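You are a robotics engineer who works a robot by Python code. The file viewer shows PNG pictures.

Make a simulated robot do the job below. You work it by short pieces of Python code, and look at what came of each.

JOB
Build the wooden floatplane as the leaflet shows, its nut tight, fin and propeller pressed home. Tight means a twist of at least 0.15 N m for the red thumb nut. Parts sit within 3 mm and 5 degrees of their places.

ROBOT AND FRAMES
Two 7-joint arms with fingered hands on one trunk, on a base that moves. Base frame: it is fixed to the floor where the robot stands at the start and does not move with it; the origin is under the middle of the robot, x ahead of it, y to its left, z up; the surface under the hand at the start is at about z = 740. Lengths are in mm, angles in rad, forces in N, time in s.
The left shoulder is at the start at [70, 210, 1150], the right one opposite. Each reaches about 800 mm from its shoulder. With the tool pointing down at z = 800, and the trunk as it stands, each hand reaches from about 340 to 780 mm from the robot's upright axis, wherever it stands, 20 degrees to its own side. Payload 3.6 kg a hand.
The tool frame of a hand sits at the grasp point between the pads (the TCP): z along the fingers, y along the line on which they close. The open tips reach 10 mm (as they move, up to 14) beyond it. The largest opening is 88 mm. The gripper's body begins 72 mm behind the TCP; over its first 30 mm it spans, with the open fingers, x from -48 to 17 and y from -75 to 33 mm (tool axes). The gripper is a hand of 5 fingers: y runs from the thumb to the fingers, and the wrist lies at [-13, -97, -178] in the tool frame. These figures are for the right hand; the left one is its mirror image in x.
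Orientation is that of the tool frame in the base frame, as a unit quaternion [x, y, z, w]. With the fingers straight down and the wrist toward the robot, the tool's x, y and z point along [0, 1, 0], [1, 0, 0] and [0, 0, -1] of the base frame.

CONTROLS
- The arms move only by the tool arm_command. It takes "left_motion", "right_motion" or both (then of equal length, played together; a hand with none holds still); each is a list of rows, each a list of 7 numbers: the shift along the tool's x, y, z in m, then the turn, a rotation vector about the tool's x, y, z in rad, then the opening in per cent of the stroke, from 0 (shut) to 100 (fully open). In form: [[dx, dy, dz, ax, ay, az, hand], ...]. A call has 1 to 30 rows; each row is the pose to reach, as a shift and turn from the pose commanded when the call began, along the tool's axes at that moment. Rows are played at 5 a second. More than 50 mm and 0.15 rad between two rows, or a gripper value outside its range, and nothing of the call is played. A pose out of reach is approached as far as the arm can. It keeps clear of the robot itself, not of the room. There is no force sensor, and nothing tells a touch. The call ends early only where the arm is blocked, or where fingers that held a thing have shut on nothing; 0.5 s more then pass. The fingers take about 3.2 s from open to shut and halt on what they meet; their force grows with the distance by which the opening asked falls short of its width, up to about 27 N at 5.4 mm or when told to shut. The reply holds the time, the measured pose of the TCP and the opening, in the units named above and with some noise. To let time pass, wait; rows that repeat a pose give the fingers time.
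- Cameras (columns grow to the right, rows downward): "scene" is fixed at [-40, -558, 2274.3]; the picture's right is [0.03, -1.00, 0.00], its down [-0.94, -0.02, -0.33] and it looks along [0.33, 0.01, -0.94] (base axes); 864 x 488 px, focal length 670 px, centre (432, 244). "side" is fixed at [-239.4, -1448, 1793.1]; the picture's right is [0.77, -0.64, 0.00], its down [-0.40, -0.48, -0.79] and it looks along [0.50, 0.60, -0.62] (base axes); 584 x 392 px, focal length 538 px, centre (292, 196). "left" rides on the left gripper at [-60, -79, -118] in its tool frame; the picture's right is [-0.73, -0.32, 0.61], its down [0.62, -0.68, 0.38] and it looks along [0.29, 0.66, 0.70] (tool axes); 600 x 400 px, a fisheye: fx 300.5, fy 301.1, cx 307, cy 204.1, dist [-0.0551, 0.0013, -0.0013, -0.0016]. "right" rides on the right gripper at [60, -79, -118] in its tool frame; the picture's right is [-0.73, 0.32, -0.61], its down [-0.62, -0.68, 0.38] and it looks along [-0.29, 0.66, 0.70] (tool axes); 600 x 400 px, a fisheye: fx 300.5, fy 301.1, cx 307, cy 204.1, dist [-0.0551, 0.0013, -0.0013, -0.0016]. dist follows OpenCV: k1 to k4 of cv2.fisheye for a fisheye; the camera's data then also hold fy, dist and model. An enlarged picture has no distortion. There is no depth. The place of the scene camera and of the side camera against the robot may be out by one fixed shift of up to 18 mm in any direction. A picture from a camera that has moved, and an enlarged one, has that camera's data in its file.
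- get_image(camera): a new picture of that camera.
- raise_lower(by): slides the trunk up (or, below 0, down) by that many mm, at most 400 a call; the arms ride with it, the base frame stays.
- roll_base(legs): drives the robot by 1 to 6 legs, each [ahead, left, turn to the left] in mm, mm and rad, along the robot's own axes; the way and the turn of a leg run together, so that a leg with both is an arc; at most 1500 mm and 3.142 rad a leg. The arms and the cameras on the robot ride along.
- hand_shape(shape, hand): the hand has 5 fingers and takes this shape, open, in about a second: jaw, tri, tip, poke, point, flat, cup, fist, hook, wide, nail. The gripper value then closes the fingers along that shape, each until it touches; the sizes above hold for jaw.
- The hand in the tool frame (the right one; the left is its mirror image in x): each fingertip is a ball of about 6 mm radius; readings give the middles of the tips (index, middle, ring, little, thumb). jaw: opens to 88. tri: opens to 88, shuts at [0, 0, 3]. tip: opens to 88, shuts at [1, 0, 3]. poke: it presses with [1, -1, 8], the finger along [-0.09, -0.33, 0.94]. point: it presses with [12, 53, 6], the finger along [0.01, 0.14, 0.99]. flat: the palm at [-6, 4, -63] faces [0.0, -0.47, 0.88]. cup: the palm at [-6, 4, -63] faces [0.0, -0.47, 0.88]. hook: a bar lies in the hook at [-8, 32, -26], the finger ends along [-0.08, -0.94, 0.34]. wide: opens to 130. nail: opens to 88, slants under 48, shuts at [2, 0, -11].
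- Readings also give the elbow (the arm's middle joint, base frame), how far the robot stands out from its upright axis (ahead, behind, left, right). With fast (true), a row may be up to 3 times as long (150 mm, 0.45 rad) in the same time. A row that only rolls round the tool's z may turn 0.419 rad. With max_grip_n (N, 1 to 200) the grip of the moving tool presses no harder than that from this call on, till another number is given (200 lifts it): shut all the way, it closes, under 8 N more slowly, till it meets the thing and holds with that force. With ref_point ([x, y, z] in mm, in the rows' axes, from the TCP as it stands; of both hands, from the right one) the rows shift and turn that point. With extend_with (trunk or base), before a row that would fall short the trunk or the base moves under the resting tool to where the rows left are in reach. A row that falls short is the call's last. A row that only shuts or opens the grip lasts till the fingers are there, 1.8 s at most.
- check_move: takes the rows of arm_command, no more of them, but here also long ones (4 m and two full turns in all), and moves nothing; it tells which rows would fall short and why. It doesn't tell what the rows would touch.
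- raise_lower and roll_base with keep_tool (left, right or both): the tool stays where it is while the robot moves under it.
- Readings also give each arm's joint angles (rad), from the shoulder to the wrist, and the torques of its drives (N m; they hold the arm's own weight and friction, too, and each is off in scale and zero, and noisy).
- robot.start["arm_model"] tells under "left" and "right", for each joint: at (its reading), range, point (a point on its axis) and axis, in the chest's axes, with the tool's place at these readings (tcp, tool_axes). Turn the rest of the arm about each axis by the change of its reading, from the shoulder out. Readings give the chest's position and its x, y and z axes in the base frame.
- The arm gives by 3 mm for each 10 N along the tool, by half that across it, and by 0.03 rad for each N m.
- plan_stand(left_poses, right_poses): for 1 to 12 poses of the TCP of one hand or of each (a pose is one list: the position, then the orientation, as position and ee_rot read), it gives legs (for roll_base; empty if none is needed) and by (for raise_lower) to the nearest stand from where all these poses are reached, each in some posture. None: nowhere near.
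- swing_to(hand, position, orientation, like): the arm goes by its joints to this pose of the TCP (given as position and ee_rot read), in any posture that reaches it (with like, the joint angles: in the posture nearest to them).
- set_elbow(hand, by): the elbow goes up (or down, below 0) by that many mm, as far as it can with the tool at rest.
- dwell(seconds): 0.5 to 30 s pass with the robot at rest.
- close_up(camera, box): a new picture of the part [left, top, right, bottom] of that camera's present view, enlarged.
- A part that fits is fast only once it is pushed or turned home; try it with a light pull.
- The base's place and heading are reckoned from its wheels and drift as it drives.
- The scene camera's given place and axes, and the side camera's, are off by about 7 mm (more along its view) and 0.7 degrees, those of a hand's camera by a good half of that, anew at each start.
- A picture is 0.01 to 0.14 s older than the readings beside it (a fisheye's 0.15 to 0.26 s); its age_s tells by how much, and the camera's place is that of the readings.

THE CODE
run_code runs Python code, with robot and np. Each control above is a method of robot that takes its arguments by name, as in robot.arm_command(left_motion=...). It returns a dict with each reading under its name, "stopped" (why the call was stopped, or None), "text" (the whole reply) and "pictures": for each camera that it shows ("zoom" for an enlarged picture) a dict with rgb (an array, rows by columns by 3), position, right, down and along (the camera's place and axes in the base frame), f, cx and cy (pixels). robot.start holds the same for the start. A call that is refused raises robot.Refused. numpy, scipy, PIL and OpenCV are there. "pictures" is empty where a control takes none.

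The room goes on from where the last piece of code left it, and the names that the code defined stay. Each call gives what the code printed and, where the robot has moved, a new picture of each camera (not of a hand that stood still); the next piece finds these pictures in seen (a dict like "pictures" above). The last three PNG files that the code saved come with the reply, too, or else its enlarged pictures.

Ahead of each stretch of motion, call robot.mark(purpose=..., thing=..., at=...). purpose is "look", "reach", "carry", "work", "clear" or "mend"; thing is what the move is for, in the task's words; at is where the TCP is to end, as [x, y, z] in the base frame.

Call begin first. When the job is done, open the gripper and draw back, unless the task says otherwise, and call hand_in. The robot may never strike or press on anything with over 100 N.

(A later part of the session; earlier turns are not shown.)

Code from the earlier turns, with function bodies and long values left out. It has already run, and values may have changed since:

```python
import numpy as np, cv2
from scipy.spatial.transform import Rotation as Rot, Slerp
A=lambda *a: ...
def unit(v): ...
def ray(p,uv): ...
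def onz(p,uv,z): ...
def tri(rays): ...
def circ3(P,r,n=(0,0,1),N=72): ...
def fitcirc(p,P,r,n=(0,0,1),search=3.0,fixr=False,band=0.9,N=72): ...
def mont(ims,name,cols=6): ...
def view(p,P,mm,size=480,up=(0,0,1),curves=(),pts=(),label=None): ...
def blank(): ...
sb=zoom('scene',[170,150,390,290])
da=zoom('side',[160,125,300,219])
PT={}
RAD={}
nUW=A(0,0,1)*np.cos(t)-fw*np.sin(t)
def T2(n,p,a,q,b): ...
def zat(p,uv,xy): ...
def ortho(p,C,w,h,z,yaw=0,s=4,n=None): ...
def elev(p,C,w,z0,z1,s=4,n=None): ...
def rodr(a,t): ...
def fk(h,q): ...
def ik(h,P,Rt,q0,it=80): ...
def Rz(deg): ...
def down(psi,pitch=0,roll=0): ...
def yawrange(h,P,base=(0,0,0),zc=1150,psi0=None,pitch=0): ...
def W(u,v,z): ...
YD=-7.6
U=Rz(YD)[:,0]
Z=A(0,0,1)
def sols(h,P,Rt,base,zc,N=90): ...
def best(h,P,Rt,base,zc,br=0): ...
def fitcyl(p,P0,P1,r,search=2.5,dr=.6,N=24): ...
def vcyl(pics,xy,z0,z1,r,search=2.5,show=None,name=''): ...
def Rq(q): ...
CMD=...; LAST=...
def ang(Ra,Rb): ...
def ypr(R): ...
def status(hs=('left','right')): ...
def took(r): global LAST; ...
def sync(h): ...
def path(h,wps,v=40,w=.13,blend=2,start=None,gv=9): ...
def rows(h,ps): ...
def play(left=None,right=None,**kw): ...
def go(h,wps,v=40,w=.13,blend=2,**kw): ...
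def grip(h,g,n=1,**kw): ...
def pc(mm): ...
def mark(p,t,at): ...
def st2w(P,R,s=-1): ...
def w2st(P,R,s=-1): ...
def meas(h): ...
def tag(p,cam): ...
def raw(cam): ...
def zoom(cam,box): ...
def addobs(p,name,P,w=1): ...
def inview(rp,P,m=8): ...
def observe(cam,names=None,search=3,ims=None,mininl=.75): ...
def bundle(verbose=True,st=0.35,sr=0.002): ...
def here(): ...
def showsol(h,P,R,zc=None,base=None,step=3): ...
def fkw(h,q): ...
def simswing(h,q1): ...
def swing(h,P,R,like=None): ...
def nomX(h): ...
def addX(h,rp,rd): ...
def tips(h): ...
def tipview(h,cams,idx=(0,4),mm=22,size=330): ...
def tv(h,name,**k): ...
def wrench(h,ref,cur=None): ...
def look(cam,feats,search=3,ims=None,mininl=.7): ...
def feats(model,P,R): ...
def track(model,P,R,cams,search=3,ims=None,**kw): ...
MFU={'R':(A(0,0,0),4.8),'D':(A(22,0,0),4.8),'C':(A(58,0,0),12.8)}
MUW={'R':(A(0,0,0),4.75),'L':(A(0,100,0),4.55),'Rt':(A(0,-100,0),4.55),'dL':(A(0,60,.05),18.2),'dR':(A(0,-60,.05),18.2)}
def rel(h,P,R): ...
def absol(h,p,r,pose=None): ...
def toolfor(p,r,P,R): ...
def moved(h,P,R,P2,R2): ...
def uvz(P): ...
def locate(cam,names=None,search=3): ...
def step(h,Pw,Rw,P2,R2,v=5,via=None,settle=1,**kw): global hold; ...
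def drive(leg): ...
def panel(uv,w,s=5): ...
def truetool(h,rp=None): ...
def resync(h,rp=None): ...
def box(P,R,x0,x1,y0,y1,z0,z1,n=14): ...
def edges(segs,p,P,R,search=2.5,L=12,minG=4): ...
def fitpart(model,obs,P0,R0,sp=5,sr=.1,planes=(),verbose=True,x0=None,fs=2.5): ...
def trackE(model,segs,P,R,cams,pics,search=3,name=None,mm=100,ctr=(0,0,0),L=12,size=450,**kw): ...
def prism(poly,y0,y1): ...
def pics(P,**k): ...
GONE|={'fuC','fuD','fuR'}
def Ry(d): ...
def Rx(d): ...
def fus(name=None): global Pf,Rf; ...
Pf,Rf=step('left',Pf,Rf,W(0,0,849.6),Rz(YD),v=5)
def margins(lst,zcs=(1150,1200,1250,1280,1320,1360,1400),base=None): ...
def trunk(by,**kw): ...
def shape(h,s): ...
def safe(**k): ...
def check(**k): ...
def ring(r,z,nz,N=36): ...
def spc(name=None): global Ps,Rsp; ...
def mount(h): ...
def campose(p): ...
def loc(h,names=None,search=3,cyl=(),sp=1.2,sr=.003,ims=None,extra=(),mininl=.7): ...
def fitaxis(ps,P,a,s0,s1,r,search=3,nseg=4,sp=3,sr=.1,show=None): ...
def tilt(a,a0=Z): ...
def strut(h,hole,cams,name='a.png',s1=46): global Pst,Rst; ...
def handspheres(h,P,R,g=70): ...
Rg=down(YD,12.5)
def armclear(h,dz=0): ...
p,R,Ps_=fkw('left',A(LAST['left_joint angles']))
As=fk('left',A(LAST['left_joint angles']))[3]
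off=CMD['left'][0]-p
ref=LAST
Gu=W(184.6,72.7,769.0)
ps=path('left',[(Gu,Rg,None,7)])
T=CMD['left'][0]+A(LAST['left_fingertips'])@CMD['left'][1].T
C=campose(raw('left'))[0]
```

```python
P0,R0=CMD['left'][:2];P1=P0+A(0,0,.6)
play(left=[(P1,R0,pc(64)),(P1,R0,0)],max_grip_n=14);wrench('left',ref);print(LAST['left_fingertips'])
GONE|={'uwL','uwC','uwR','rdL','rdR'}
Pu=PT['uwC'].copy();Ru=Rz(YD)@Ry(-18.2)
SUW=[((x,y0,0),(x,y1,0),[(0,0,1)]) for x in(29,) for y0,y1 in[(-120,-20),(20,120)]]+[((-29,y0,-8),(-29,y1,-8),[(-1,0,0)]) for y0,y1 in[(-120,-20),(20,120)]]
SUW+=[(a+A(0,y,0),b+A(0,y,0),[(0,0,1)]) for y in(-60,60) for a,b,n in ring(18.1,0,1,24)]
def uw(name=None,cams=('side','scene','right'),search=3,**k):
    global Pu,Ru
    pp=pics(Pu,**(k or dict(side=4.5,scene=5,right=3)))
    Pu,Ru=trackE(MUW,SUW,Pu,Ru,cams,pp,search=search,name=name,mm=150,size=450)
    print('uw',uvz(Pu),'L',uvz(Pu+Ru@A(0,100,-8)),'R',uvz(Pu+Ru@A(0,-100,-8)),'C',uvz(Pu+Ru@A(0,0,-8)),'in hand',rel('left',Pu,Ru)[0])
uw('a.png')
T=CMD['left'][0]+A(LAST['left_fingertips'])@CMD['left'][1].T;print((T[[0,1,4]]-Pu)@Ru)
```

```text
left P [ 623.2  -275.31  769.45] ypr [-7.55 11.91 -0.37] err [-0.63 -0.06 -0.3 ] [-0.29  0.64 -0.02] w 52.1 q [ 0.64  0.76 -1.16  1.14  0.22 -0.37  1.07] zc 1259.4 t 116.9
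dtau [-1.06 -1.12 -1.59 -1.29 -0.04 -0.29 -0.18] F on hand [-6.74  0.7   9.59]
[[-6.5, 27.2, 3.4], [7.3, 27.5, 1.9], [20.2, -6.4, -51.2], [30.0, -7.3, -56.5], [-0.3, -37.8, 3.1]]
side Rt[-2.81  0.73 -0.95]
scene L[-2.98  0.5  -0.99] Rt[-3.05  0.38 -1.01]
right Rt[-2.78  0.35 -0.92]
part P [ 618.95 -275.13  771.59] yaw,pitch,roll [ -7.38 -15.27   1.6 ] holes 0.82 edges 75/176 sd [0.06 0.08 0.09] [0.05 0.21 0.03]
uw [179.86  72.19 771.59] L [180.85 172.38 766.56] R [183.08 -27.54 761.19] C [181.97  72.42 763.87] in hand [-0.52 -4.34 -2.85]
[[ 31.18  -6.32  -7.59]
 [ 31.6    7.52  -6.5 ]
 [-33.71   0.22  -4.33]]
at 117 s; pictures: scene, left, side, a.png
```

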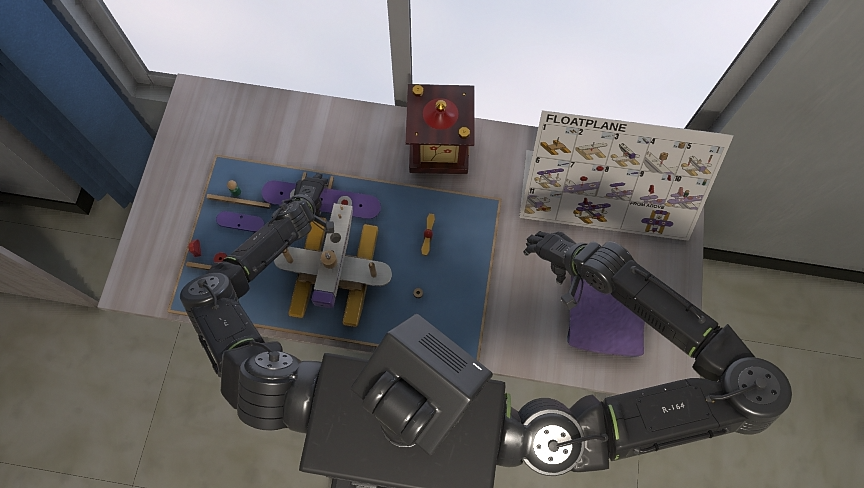

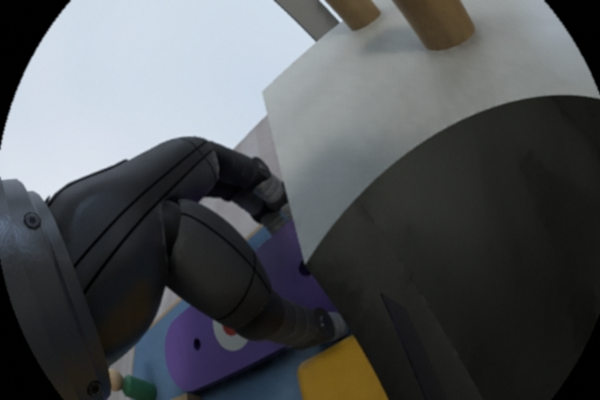

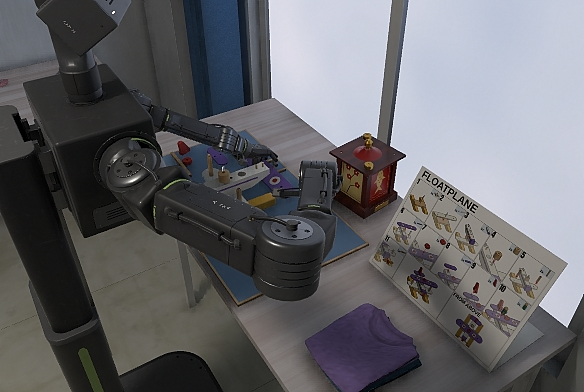

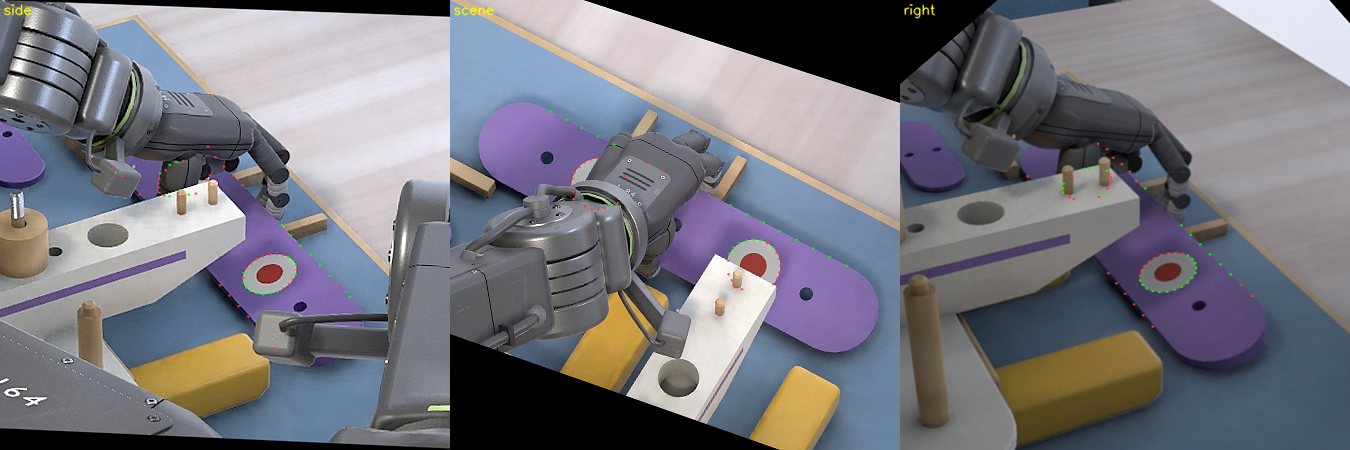

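```python
mark('carry','upper wing',W(0,0,887))
Pu=PT['uwC'].copy();Ru=Rz(YD)@Ry(-17);hold=rel('left',Pu,Ru)
P0,R0=CMD['left'][:2]
ps=path('left',[(P0+A(0,0,6),None,None,3),(P0+A(0,0,30)+8*U,None,None,10)]);play(left=ps+[ps[-1]]);wrench('left',ref);print(LAST['left_fingertips'])
Pu,Ru=absol('left',*hold);loc('right',['hoF','hoN','aC']);uw('a.png',search=4)
```

```text
left P [ 632.9  -275.24  797.25] ypr [-7.37 12.4  -0.52] err [ 1.14  1.07 -2.5 ] [-0.5   0.17  0.12] w 42.9 q [ 0.7   0.81 -1.2   1.23  0.27 -0.42  1.07] zc 1259.7 t 118.6
dtau [ 1.44  0.01 -0.05  0.02  0.03 -0.09 -0.08] F on hand [-0.01 -0.31 -0.77]
[[-7.9, 26.1, 2.5], [7.9, 26.0, 2.7], [21.2, -4.7, -55.6], [31.0, -5.3, -59.8], [0.1, -31.8, 3.1]]
right loc [-0.24 -0.25 -0.14] [ 0.07 -0.01 -0.  ] res 0.04 hoF hoN aC
side 
scene L[-2.54  0.24 -0.78]
right 
part P [ 631.97 -276.85  796.72] yaw,pitch,roll [ -5.08 -10.12   2.29] holes 0.75 edges 38/127 sd [0.09 0.08 0.09] [0.07 0.31 0.06]
uw [192.99  72.21 796.72] L [189.29 172.39 792.79] R [199.48 -27.2  784.91] C [194.38  72.59 788.85] in hand [-0.5  -0.38  3.02]
at 119 s; pictures: scene, left, side, a.png
```

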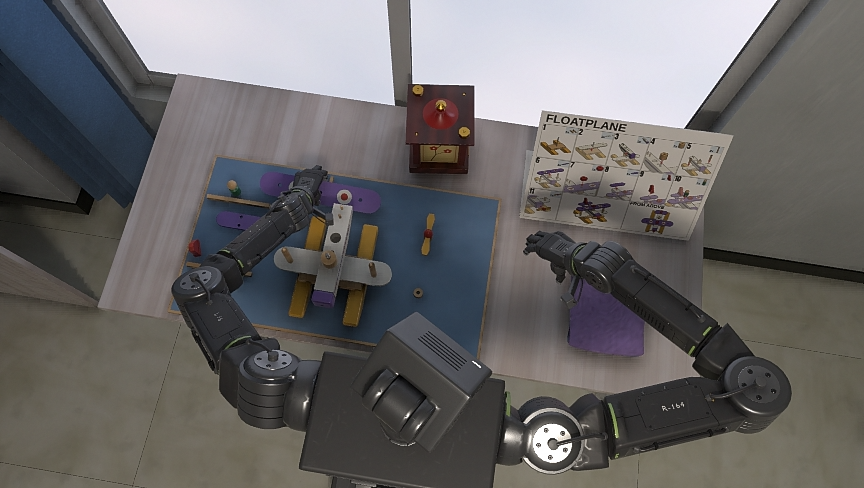

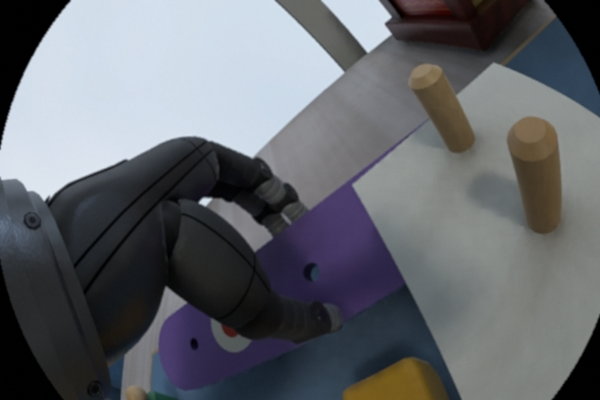

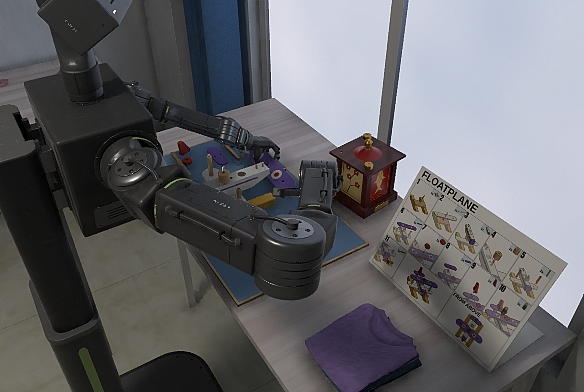

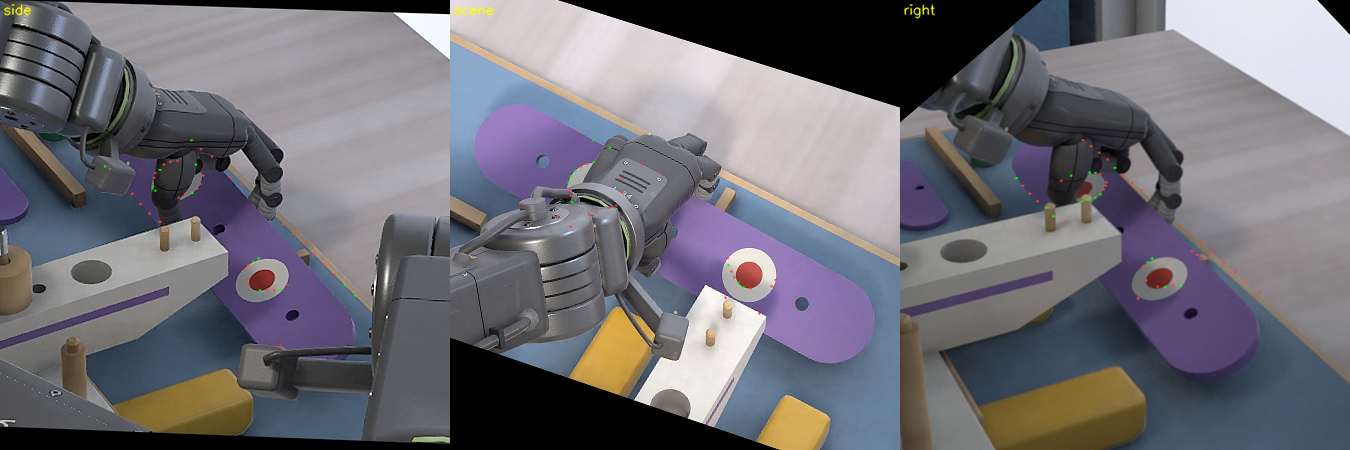

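```python
Pu,Ru=absol('left',*hold);ims=[]
for it in range(2):
    Pu,Ru=track(MUW,Pu,Ru,['scene','side','right'],search=9 if it==0 else 3,sr=A(.1,.03,.1),ims=ims if it else None)
uw('a.png',search=2)
T=CMD['left'][0]+A(LAST['left_fingertips'])@CMD['left'][1].T;print((T[[0,1,4]]-Pu)@Ru)
mont([view(p,T[i],20,330,curves=[circ3(t,6,campose(p)[0]-t,30) for t in T[[0,1,4]]],label=p['cam'])[0] for i,k in((0,dict(left=4,right=6)),(4,dict(left=4,scene=6))) for p in pics(T[i],**k)],'b.png',4)
```

```text
scene L[-2.54  0.24 -0.78] Rt[-8.37 -0.51 -2.52] dR[-7.22 -0.52 -2.17]
side 
right 
part P [ 625.53 -276.48  798.1 ] yaw,pitch,roll [ -9.12 -16.64   2.72] holes 0.01 edges 0/0 sd [1.79 0.67 4.03] [0.8  1.72 0.32]
scene L[ 0.01 -0.03  0.  ] Rt[ 0.02 -0.02  0.01] dR[0.02 0.01 0.01]
side R[-1.12 -3.37 -0.35] Rt[-1.37 -3.97 -0.42]
right Rt[-3.37 -4.88 -1.03]
part P [ 627.24 -275.88  794.37] yaw,pitch,roll [ -9.05 -16.57   3.32] holes 1.5 edges 0/0 sd [0.08 0.06 0.13] [0.26 1.72 0.1 ]
side R[0.21 0.01 0.06] Rt[-0.16 -0.31 -0.05]
scene L[-0.02  0.04 -0.  ] Rt[-0.04 -0.05 -0.01] dR[-0.03  0.03 -0.01]
right Rt[-1.52 -0.81 -0.47]
part P [ 627.32 -275.75  793.96] yaw,pitch,roll [ -9.29 -20.87   3.44] holes 1.23 edges 86/168 sd [0.05 0.04 0.07] [0.07 0.28 0.03]
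uw [188.24  72.69 793.96] L [191.9  172.92 792.1 ] R [190.3  -26.76 780.89] C [191.1   73.08 786.5 ] in hand [-0.03 -5.62  4.68]
[[ 31.9   -7.11  -2.11]
 [ 31.34   8.65  -3.08]
 [-25.66  -0.31   5.4 ]]
at 119 s; pictures: a.png, b.png
```

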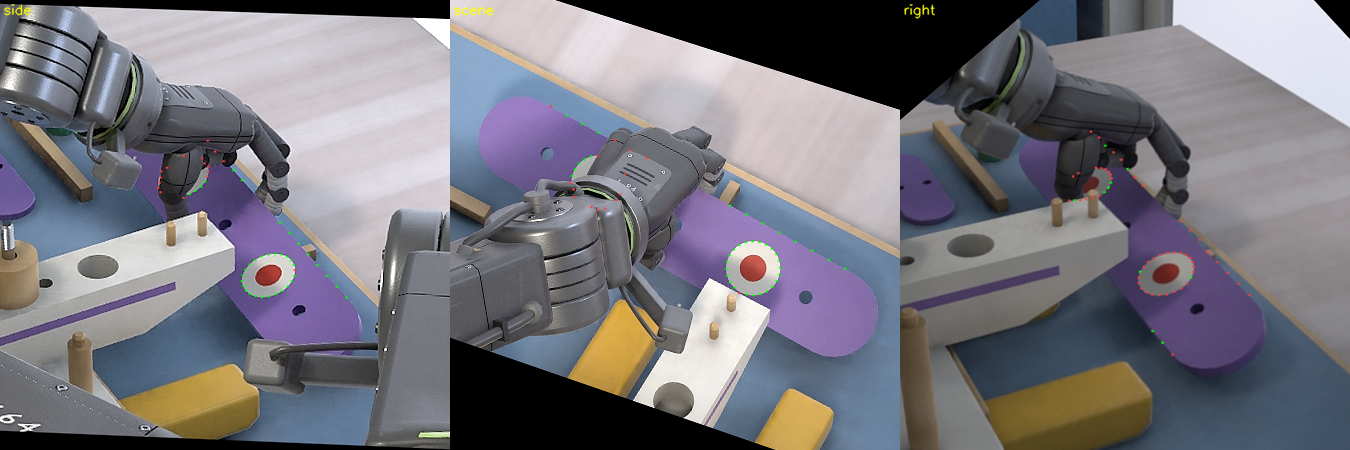

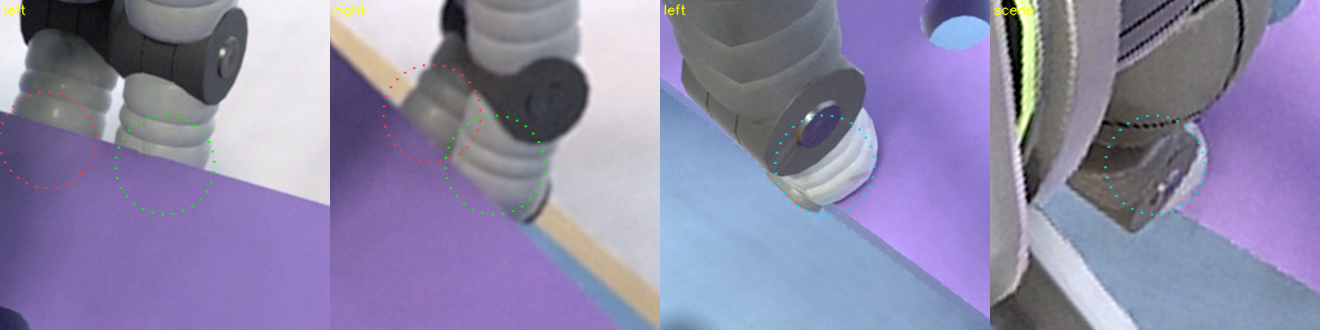

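```python
for n,a,b in[('L1',(927,138),(1238,356)),('L2',(945,141),(1250,369)),('R1',(1097,164),(1355,463)),('R2',(1115,167),(1367,477))]:
    P,e=tri([ray(sb,A(a)/1.8),ray(da,A(b)/2.6)]);print(n,uvz(P),e[0].round(2))
print(uvz(onz(da,A(1251,390)/2.6,753.3)),uvz(onz(da,A(1367,498)/2.6,753.3)))
C=W(205,80,758)
mont([view(p,C,60,420,curves=[box(W(0,57.5,0),Rz(YD),189,245,-4,4,753.3,763.3,8),box(W(0,126,0),Rz(YD),189,245,-4,4,753.3,763.3,8)],label=p['cam'])[0] for p in pics(C,left=2,scene=6,side=6)],'a.png',4)
```

```text
L1 [249.14 133.05 763.84] 0.22
L2 [249.36 125.87 762.96] 0.3
R1 [249.55  63.26 763.7 ] 0.01
R2 [249.69  56.11 762.74] 0.18
[250.29 127.81 753.3 ] [250.49  57.93 753.3 ]
at 119 s; pictures: a.png
```

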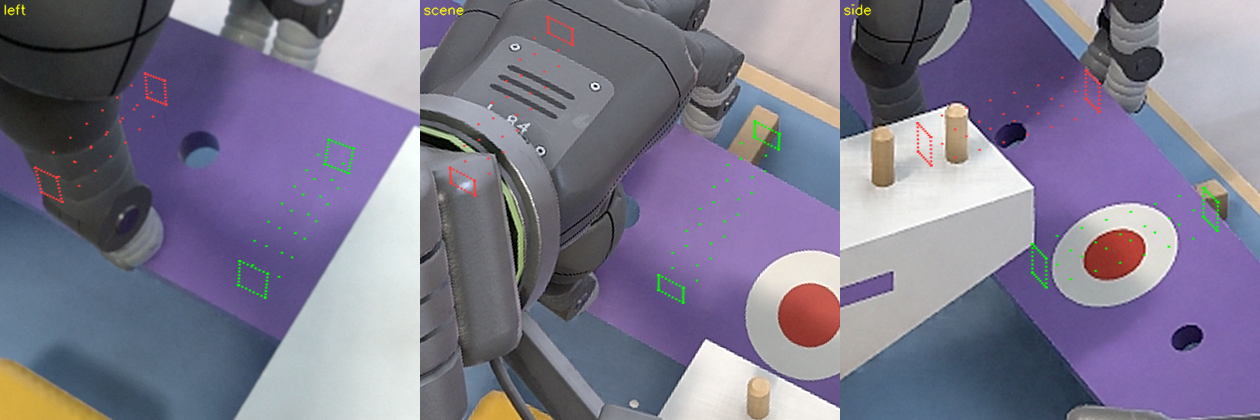

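```python
hold=rel('left',Pu,Ru)
Tt,Rt=toolfor(*hold,W(220,93,773.8),Rz(YD)@Ry(-4));print(uvz(Tt),ypr(Rt))
mark('mend','upper wing',Tt)
ps=path('left',[(Tt+A(0,0,12),Rt,None,8),(Tt,Rt,None,4)],w=.06);ps+=[ps[-1]];ref=LAST
safe(left=ps);wrench('left',ref)
Pu,Ru=absol('left',*hold);uw('a.png',cams=('side','scene'),search=4,side=4.5,scene=5)
```

```text
[225.96  93.39 778.02] [-6.46 -4.44 -2.94]
check 12 every row is in reach
left P [ 668.34 -261.54  775.55] ypr [-6.46 -4.54 -3.17] err [ 0.89 -1.33 -2.48] [-0.22  0.12  0.01] w 42.9 q [ 0.99  0.54 -1.51  0.57  1.53 -0.46  0.05] zc 1259.8 t 121.8
dtau [ 3.4  -1.94 -1.69 -1.81  0.24  0.28  0.01] F on hand [-1.91 -0.36 -0.15]
side R[ 0.45 -0.21  0.03] L[-1.25  0.02 -0.09] Rt[ 2.17 -0.54  0.16] dR[ 1.4  -0.46  0.1 ]
scene Rt[ 1.97 -0.81  0.14] dR[ 1.3  -0.68  0.1 ]
part P [ 661.63 -260.42  774.15] yaw,pitch,roll [-6.61 -4.72 -0.04] holes 0.07 edges 113/133 sd [0.04 0.04 0.05] [0.03 0.12 0.02]
uw [220.22  92.42 774.15] L [219.16 192.41 766.11] R [222.6   -7.56 766.25] C [220.88  92.42 766.18] in hand [-0.63 -5.44  4.35]
at 122 s; pictures: scene, left, side, a.png
```

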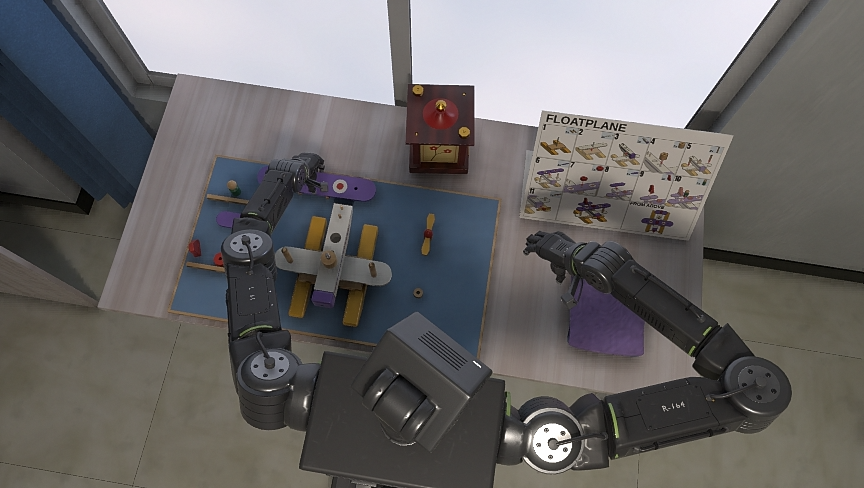

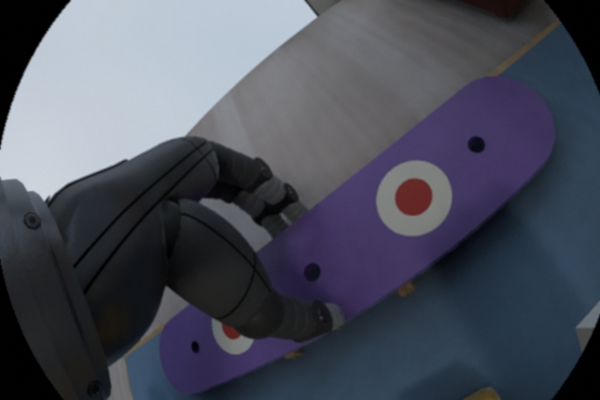

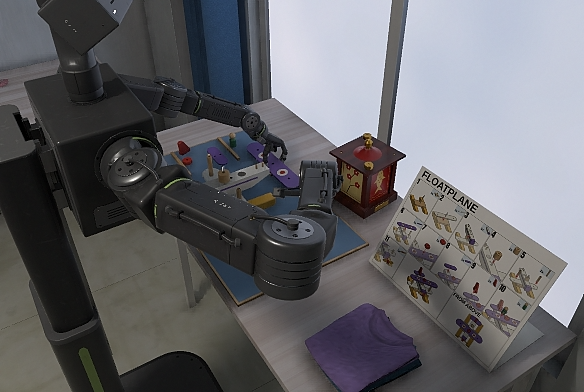

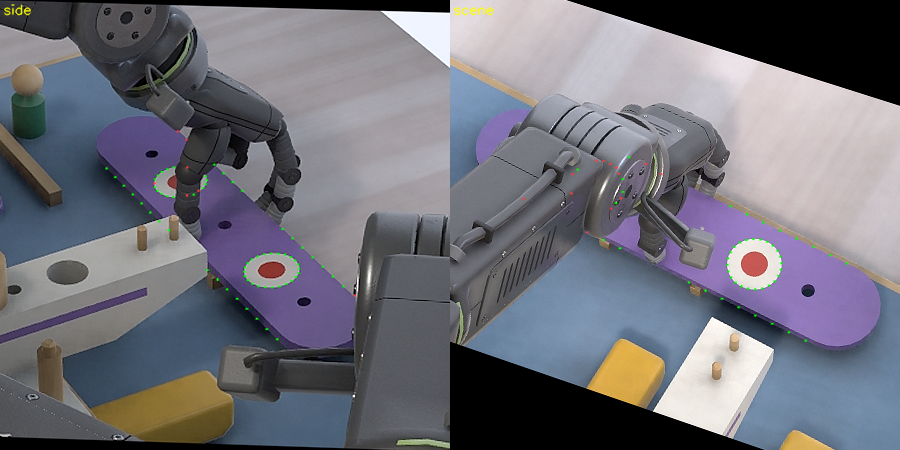

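```python
P0,R0=CMD['left'][:2];P1=P0-A(0,0,1.8)
play(left=[(P1,R0,0),(P1,R0,0),(P1,R0,pc(74))])
Pu[2]=771.3;Ru=Rz(-6.8);uw(cams=('side','scene'),search=4,side=4.5,scene=5)
for k,m in(('uL','L'),('uR','Rt'),('uC','R'),('udR','dR')): PT[k]=Pu+Ru@MUW[m][0];RAD[k]=MUW[m][1]
loc('left',['uL','uR','uC','udR'])
yU=Rot.from_matrix(Ru).as_euler('ZYX',degrees=True)[0];assert abs(Pu[2]-771.3)<1
Gu=Pu+A(0,0,-3.8)+1.0*U;Rg=down(yU)
ps=path('left',[(Gu+A(0,0,6),Rg,None,4),(Gu,Rg,None,4)]);ps+=[(Gu,Rg,0)]
play(left=ps,max_grip_n=10);print(LAST['left_fingertips'])
uw('a.png',cams=('side','scene'),search=4,side=4.5,scene=5)
T=CMD['left'][0]+A(LAST['left_fingertips'])@CMD['left'][1].T;print((T[[0,1,4]]-Pu)@Ru)
```

```text
left P [ 668.54 -261.84  774.55] ypr [-6.46 -4.54 -3.17] err [ 1.09 -1.63 -1.68] [-0.22  0.12  0.01] w 73.4 q [ 0.99  0.53 -1.5   0.56  1.54 -0.46  0.04] zc 1259.8 t 123.8
side R[0.42 0.08 0.  ] L[ 0.78 -0.    0.  ] Rt[-0.05  0.19  0.  ] dR[0.19 0.22 0.  ]
scene Rt[-0.27 -0.15  0.  ] dR[-0.05 -0.13  0.  ]
part P [ 661.71 -260.65  771.67] yaw,pitch,roll [-7.1   0.05 -0.04] holes 0.09 edges 105/131 sd [0.04 0.04 0.05] [0.03 0.11 0.02]
uw [220.33  92.2  771.67] L [219.45 192.19 763.6 ] R [221.2   -7.8  763.74] C [220.32  92.19 763.67] in hand [-0.82 -5.28  5.03]
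left loc [-0.58 -0.63 -1.69] [-0.19  0.02 -0.06] res 0.04 uL uR uC udR
left P [ 664.54 -260.43  768.15] ypr [-6.9  -0.15 -0.17] err [1.84 0.35 0.28] [-0.15  0.17  0.2 ] w 52.9 q [ 0.99  0.59 -1.62  0.71  1.26 -0.33  0.38] zc 1259.8 t 126.9
[[-7.2, 32.8, 4.5], [7.1, 32.7, 4.3], [19.8, -5.4, -50.9], [30.3, -7.5, -56.7], [-0.3, -32.7, 2.4]]
side R[ 2.57 -0.53 -0.  ] Rt[ 2.7  -0.62 -0.  ] dR[ 2.66 -0.48 -0.  ]
scene Rt[ 2.68 -0.45 -0.  ] dR[ 2.61 -0.42 -0.  ]
part P [ 664.3  -261.06  771.65] yaw,pitch,roll [-7.04 -0.14 -0.02] holes 0.13 edges 105/135 sd [0.04 0.04 0.06] [0.04 0.11 0.03]
uw [222.95  92.14 771.65] L [221.99 192.13 763.61] R [223.96  -7.86 763.7 ] C [222.97  92.13 763.65] in hand [-0.07  1.62 -3.79]
[[ 31.15  -7.15  -8.36]
 [ 31.06   7.15  -8.16]
 [-34.34  -0.19  -6.1 ]]
at 127 s; pictures: scene, left, side, a.png
```

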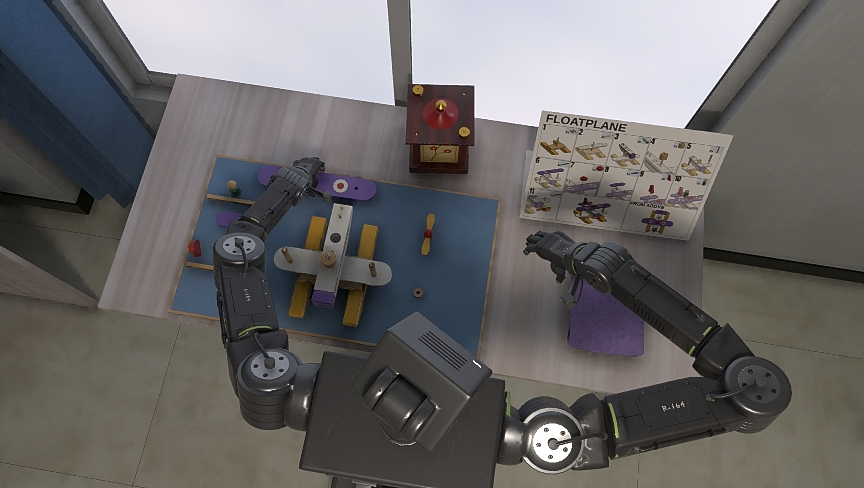

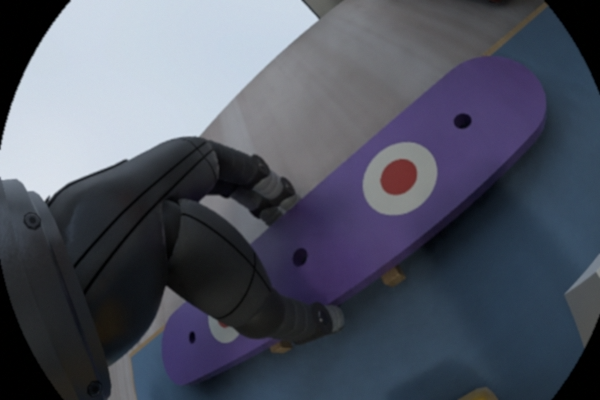

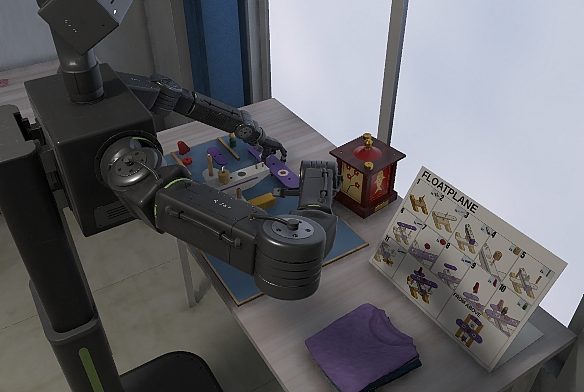

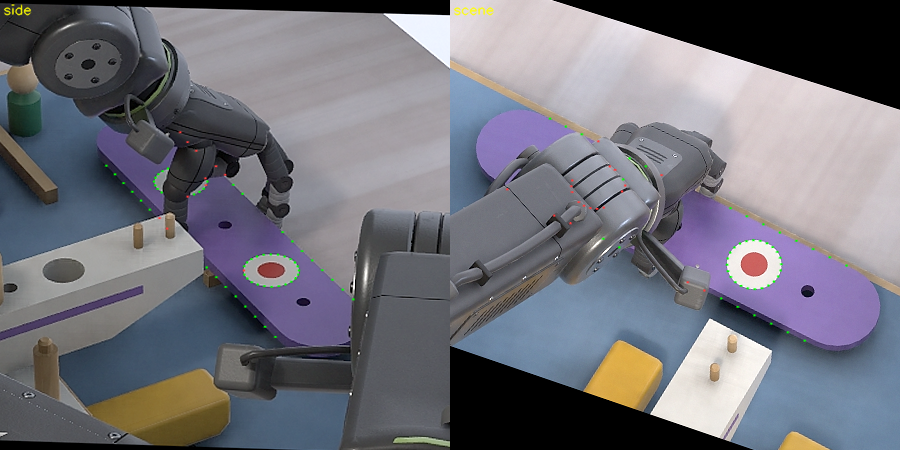

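```python
hold=rel('left',Pu,Ru)
for k,m in(('uL','L'),('uR','Rt'),('uC','R'),('udR','dR')): PT[k]=Pu+Ru@MUW[m][0]
loc('right',['uL','uR','uC','udR','hoF','hoN','aC'],sp=2,sr=.005)
ims=[];TOP={}
for k,v in(('L',100),('R',-100)):
    P,a=fitaxis(pics(W(0,v,860),side=6,scene=6,right=6),A(*PT['w'+k][:2],879),Z,-36,-3,7,search=2,show=None);TOP[k]=P;print(k,uvz(P))
    o=[]
    for p in pics(P,side=6,scene=6,right=6):
        Q,rr,inl=fitcirc(p,P,7,search=1.2,fixr=True);o.append((campose(p)[0],unit(Q-campose(p)[0])));print('  ',p['cam'],uvz(Q),round(inl,2))
        ims.append(view(p,P,13,220,curves=[circ3(P,7,N=30),circ3(P+A(0,0,5.5),2.2,N=14)])[0])
    print('  tri',uvz(tri(o)[0]),tri(o)[1])
P,a=fitaxis(pics(W(0,0,890),side=6,scene=6,right=6),W(0,0,890),Z,-8,9,3.95,search=1.5,nseg=2,sr=.001);print(uvz(P));TOP['C']=P
for p in pics(W(0,0,902.2),scene=6,side=6,right=6):
    Q,rr,inl=fitcirc(p,W(0,0,902.2),2.9,search=1);print(uvz(Q),rr,inl);ims.append(view(p,Q,13,220,curves=[circ3(Q,rr,N=20)])[0])
mont(ims,'a.png',6)
```

```text
right loc [ 0.55 -0.09  0.33] [-0.05  0.09  0.01] res 0.1 uL uR uC udR hoF hoN aC
axis [ 445.83 -223.1   879.  ] dir [  0.65   0.38 100.  ] n {'right': 2, 'side': 4, 'scene': 4} res 0.19 sd [0.22 0.19]
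L [  1.38 100.87 879.  ]
   side [  0.74  99.78 879.  ] 0.61
   scene [  0.64 100.16 879.  ] 0.81
  tri [  0.83 100.24 878.66] [0.08 0.08]
axis [ 417.42 -420.47  879.  ] dir [ 1.15  0.18 99.99] n {'right': 4, 'side': 4, 'scene': 4} res 0.17 sd [0.12 0.13]
R [ -0.68 -98.53 879.  ]
   side [ -1.08 -99.04 879.  ] 0.51
   scene [ -1.22 -98.72 879.  ] 0.64
   right [ -1.21 -99.14 879.  ] 0.54
  tri [ -1.06 -98.71 878.71] [0.13 0.07 0.06]
axis [ 431.01 -322.93  890.  ] dir [  0.   0. 100.] n {'right': 1, 'scene': 1} res 0.0 sd [0.11 0.1 ]
[ -0.11  -0.04 890.  ]
[ -0.17   0.03 902.2 ] 3.003113171477079 0.75
[  0.05  -0.11 902.2 ] 2.819477606977305 0.8194444444444444
[ -0.06  -0.42 902.2 ] 2.9436512269621455 0.9444444444444444
at 127 s; pictures: a.png
```

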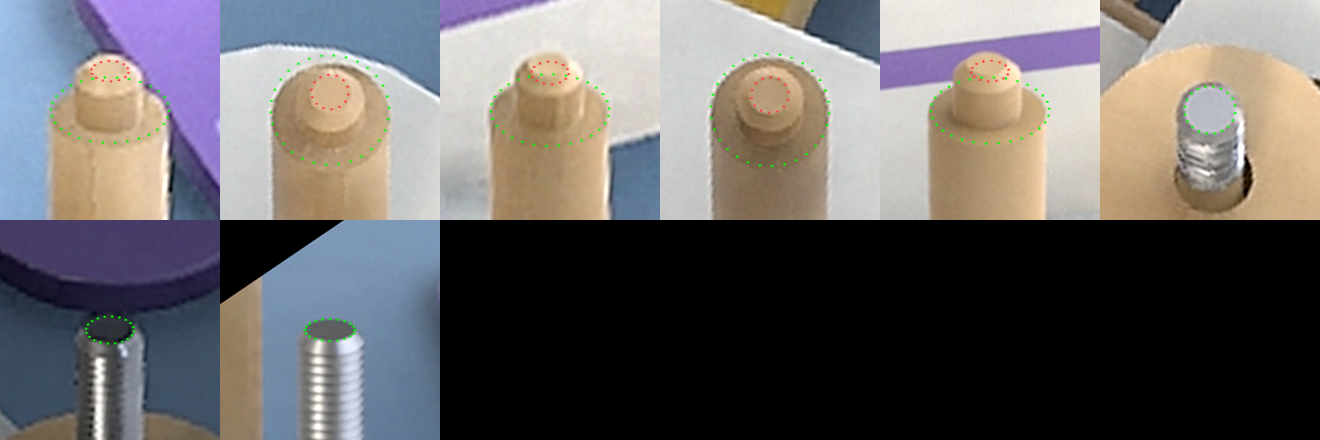

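```python
RU=Rz(-8.15)
Tt,Rt=toolfor(*hold,W(0,.3,919),RU);mark('carry','upper wing',Tt-A(0,0,32))
P0,R0=CMD['left'][:2]
ps=path('left',[(P0+A(0,0,12),None,None,6),(P0+A(0,0,110)-10*U,None,None,28),(W(120,50,930),Rt,None,30),(Tt+A(0,0,12)+10*U,Rt,None,30),(Tt,Rt,None,8)]);ps+=[ps[-1]]
safe(left=ps);print(LAST['left_fingertips'])
Pu,Ru=absol('left',*hold);uw('a.png',cams=('side','scene','right'),search=5,side=4.5,scene=4.5,right=3)
```

```text
check 19 every row is in reach
left P [ 430.36 -322.86  915.55] ypr [-8.03 -0.14 -0.33] err [ 0.81 -0.57  0.33] [-0.36  0.05  0.18] w 53.1 q [ 1.06  1.27 -1.67  2.29  0.37 -1.03  1.41] zc 1259.5 t 131.6
[[-8.1, 31.7, 4.1], [7.1, 32.7, 4.3], [20.9, -6.1, -53.9], [30.3, -7.0, -58.0], [-0.3, -32.7, 2.4]]
side R[-0.16 -0.64  0.  ] Rt[-0.74 -1.39  0.  ] dR[-0.38 -0.99  0.  ]
scene L[-0.22 -0.73  0.  ] Rt[-0.74 -0.99  0.  ] dR[-0.61 -0.95  0.  ]
right Rt[-1.37 -1.87  0.  ] dR[-1.18 -1.46  0.  ]
part P [ 430.56 -323.62  919.45] yaw,pitch,roll [-8.14 -0.01  0.38] holes 0.57 edges 106/136 sd [0.03 0.04 0.06] [0.04 0.13 0.02]
uw [ -0.46  -0.79 919.45] L [  0.48  99.26 912.11] R [  -1.4  -100.73  910.78] C [ -0.46  -0.73 911.45] in hand [-1.17  1.17 -4.23]
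at 132 s; pictures: scene, left, side, a.png
```

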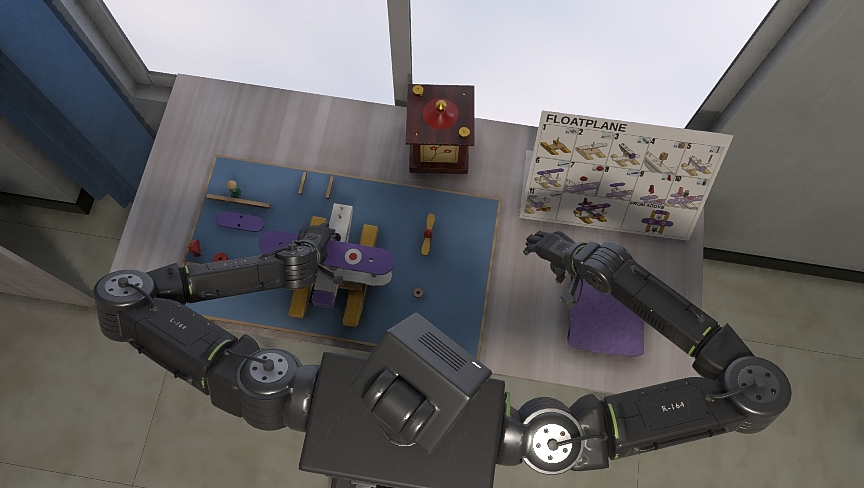

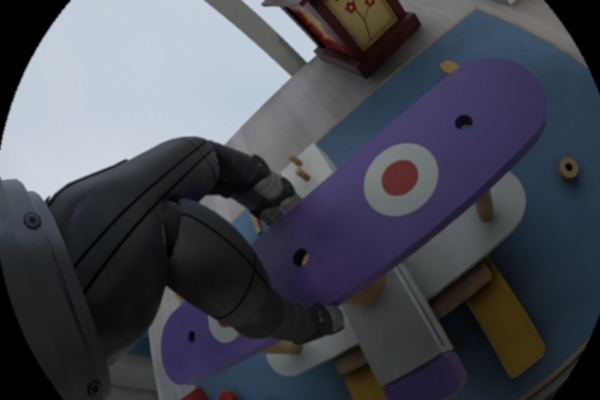

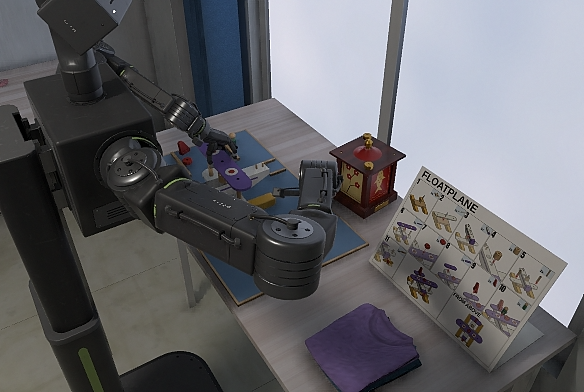

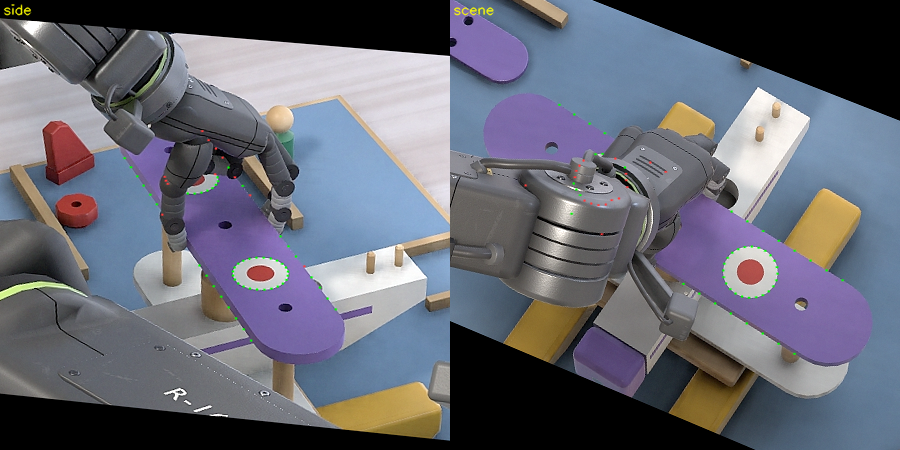

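```python
ref=LAST
Pu,Ru=step('left',Pu,Ru,W(0,.3,906),RU,v=4,via=(0,0,10));uw(cams=('side','scene'),side=4.5,scene=4.5)
if abs(Pu[2]-906)<1.2 and Ru[2,2]>.9995:
    Pu,Ru=step('left',Pu,Ru,W(0,.4,894.8),RU,v=4);uw(cams=('side','scene'),side=4.5,scene=4.5);wrench('left',ref)
mont([view(p,W(0,v,885),30,330)[0] for v,k in((-100,dict(right=6,side=6)),(100,dict(side=6,left=3))) for p in pics(W(0,v,885),**k)],'a.png')
```

```text
left P [ 430.96 -322.66  901.45] ypr [-8.03 -0.14 -0.33] err [ 0.81 -1.36 -0.31] [ 0.02 -0.01  0.19] w 53.1 q [ 1.03  1.25 -1.68  2.25  0.33 -1.01  1.42] zc 1259.5 t 133.2
side R[ 0.21 -0.36  0.  ] Rt[-0.03 -0.84  0.  ] dR[ 0.01 -0.71  0.  ]
scene L[0.3  0.06 0.  ] Rt[-0.03 -0.14  0.  ] dR[ 0.05 -0.12  0.  ]
part P [ 431.42 -322.65  905.87] yaw,pitch,roll [-8.1   0.37  0.33] holes 0.13 edges 105/139 sd [0.03 0.04 0.06] [0.04 0.13 0.02]
uw [  0.27   0.29 905.87] L [  1.1  100.33 898.45] R [ -0.67 -99.66 897.3 ] C [  0.22   0.34 897.87] in hand [-1.17  1.44 -4.1 ]
left P [ 431.77 -321.67  888.65] ypr [-7.96 -0.19 -0.74] err [ 1.84 -0.48 -2.03] [-0.    0.42  0.32] w 53.1 q [ 1.    1.24 -1.68  2.23  0.3  -0.98  1.45] zc 1259.5 t 134.6
side Rt[0.5  0.18 0.  ] dR[0.39 0.1  0.  ]
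scene L[ 0.11 -0.02  0.  ] Rt[0.22 0.   0.  ] dR[0.2  0.02 0.  ]
part P [ 431.38 -322.56  894.85] yaw,pitch,roll [-8.15  0.34 -0.12] holes 0.09 edges 101/136 sd [0.03 0.04 0.06] [0.05 0.12 0.02]
uw [  0.21   0.37 894.85] L [  1.12 100.35 886.64] R [ -0.8  -99.64 887.07] C [  0.16   0.36 886.85] in hand [-1.19  1.65 -4.16]
dtau [-0.64  0.22 -0.25  0.28 -0.06  0.04  0.04] F on hand [ 0.36  0.11 -0.  ]
at 135 s; pictures: scene, left, side, a.png
```

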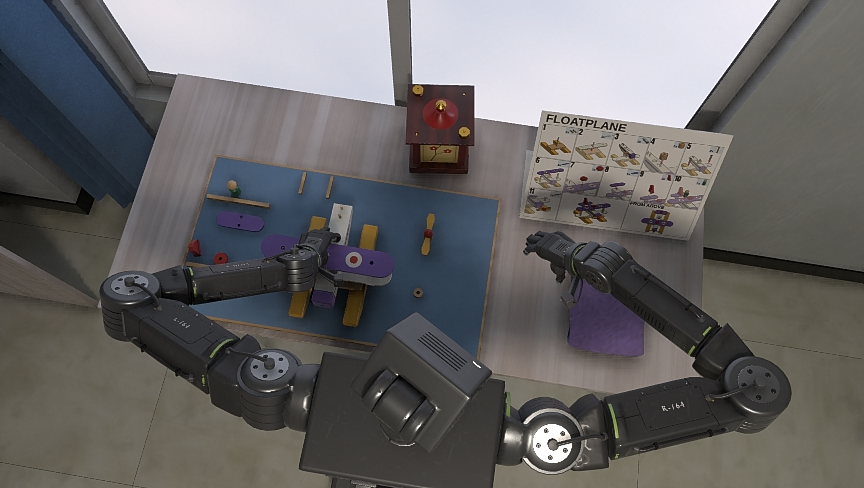

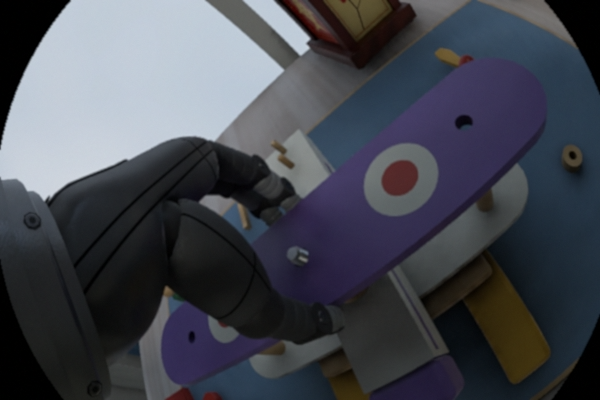

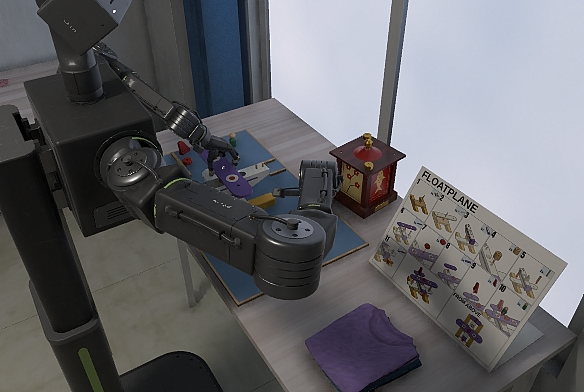

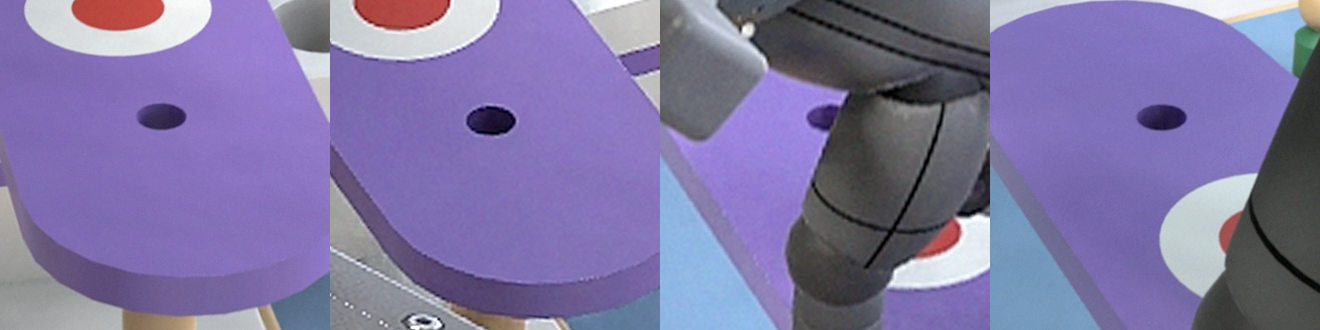

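```python
ref=LAST
Pu,Ru=step('left',Pu,Ru,W(0.05,.5,885.9),RU@Ry(.2),v=2);uw(cams=('side','scene'),side=4.5,scene=4.5);wrench('left',ref)
mont([view(p,W(0,v,886),12,260)[0] for v,k in((-100,dict(scene=6,side=6,left=5)),(100,dict(scene=6,left=5))) for p in pics(W(0,v,885),**k)],'a.png')
```

```text
left P [ 431.57 -321.16  882.45] ypr [-8.03  0.44 -0.54] err [ 1.77 -0.13  0.73] [ 0.01 -0.08  0.25] w 53.0 q [ 0.98  1.23 -1.69  2.21  0.26 -0.97  1.47] zc 1259.6 t 136.5
side Rt[ 0.51  0.95 -0.  ] dR[ 0.58  1.14 -0.  ]
scene L[0.03 0.3  0.  ] Rt[-0.   0.1  0. ] dR[0.   0.15 0.  ]
part P [ 430.98 -322.39  886.99] yaw,pitch,roll [-8.12 -0.18  0.06] holes 0.12 edges 103/136 sd [0.03 0.04 0.06] [0.05 0.14 0.02]
uw [ -0.2    0.48 886.99] L [  0.74 100.49 879.09] R [ -1.09 -99.5  878.88] C [ -0.18   0.49 878.99] in hand [-1.23  1.4  -5.24]
dtau [-0.33 -0.14 -0.9  -0.25  0.32  0.01 -0.11] F on hand [0.57 0.13 2.19]
at 137 s; pictures: scene, left, side, a.png
```

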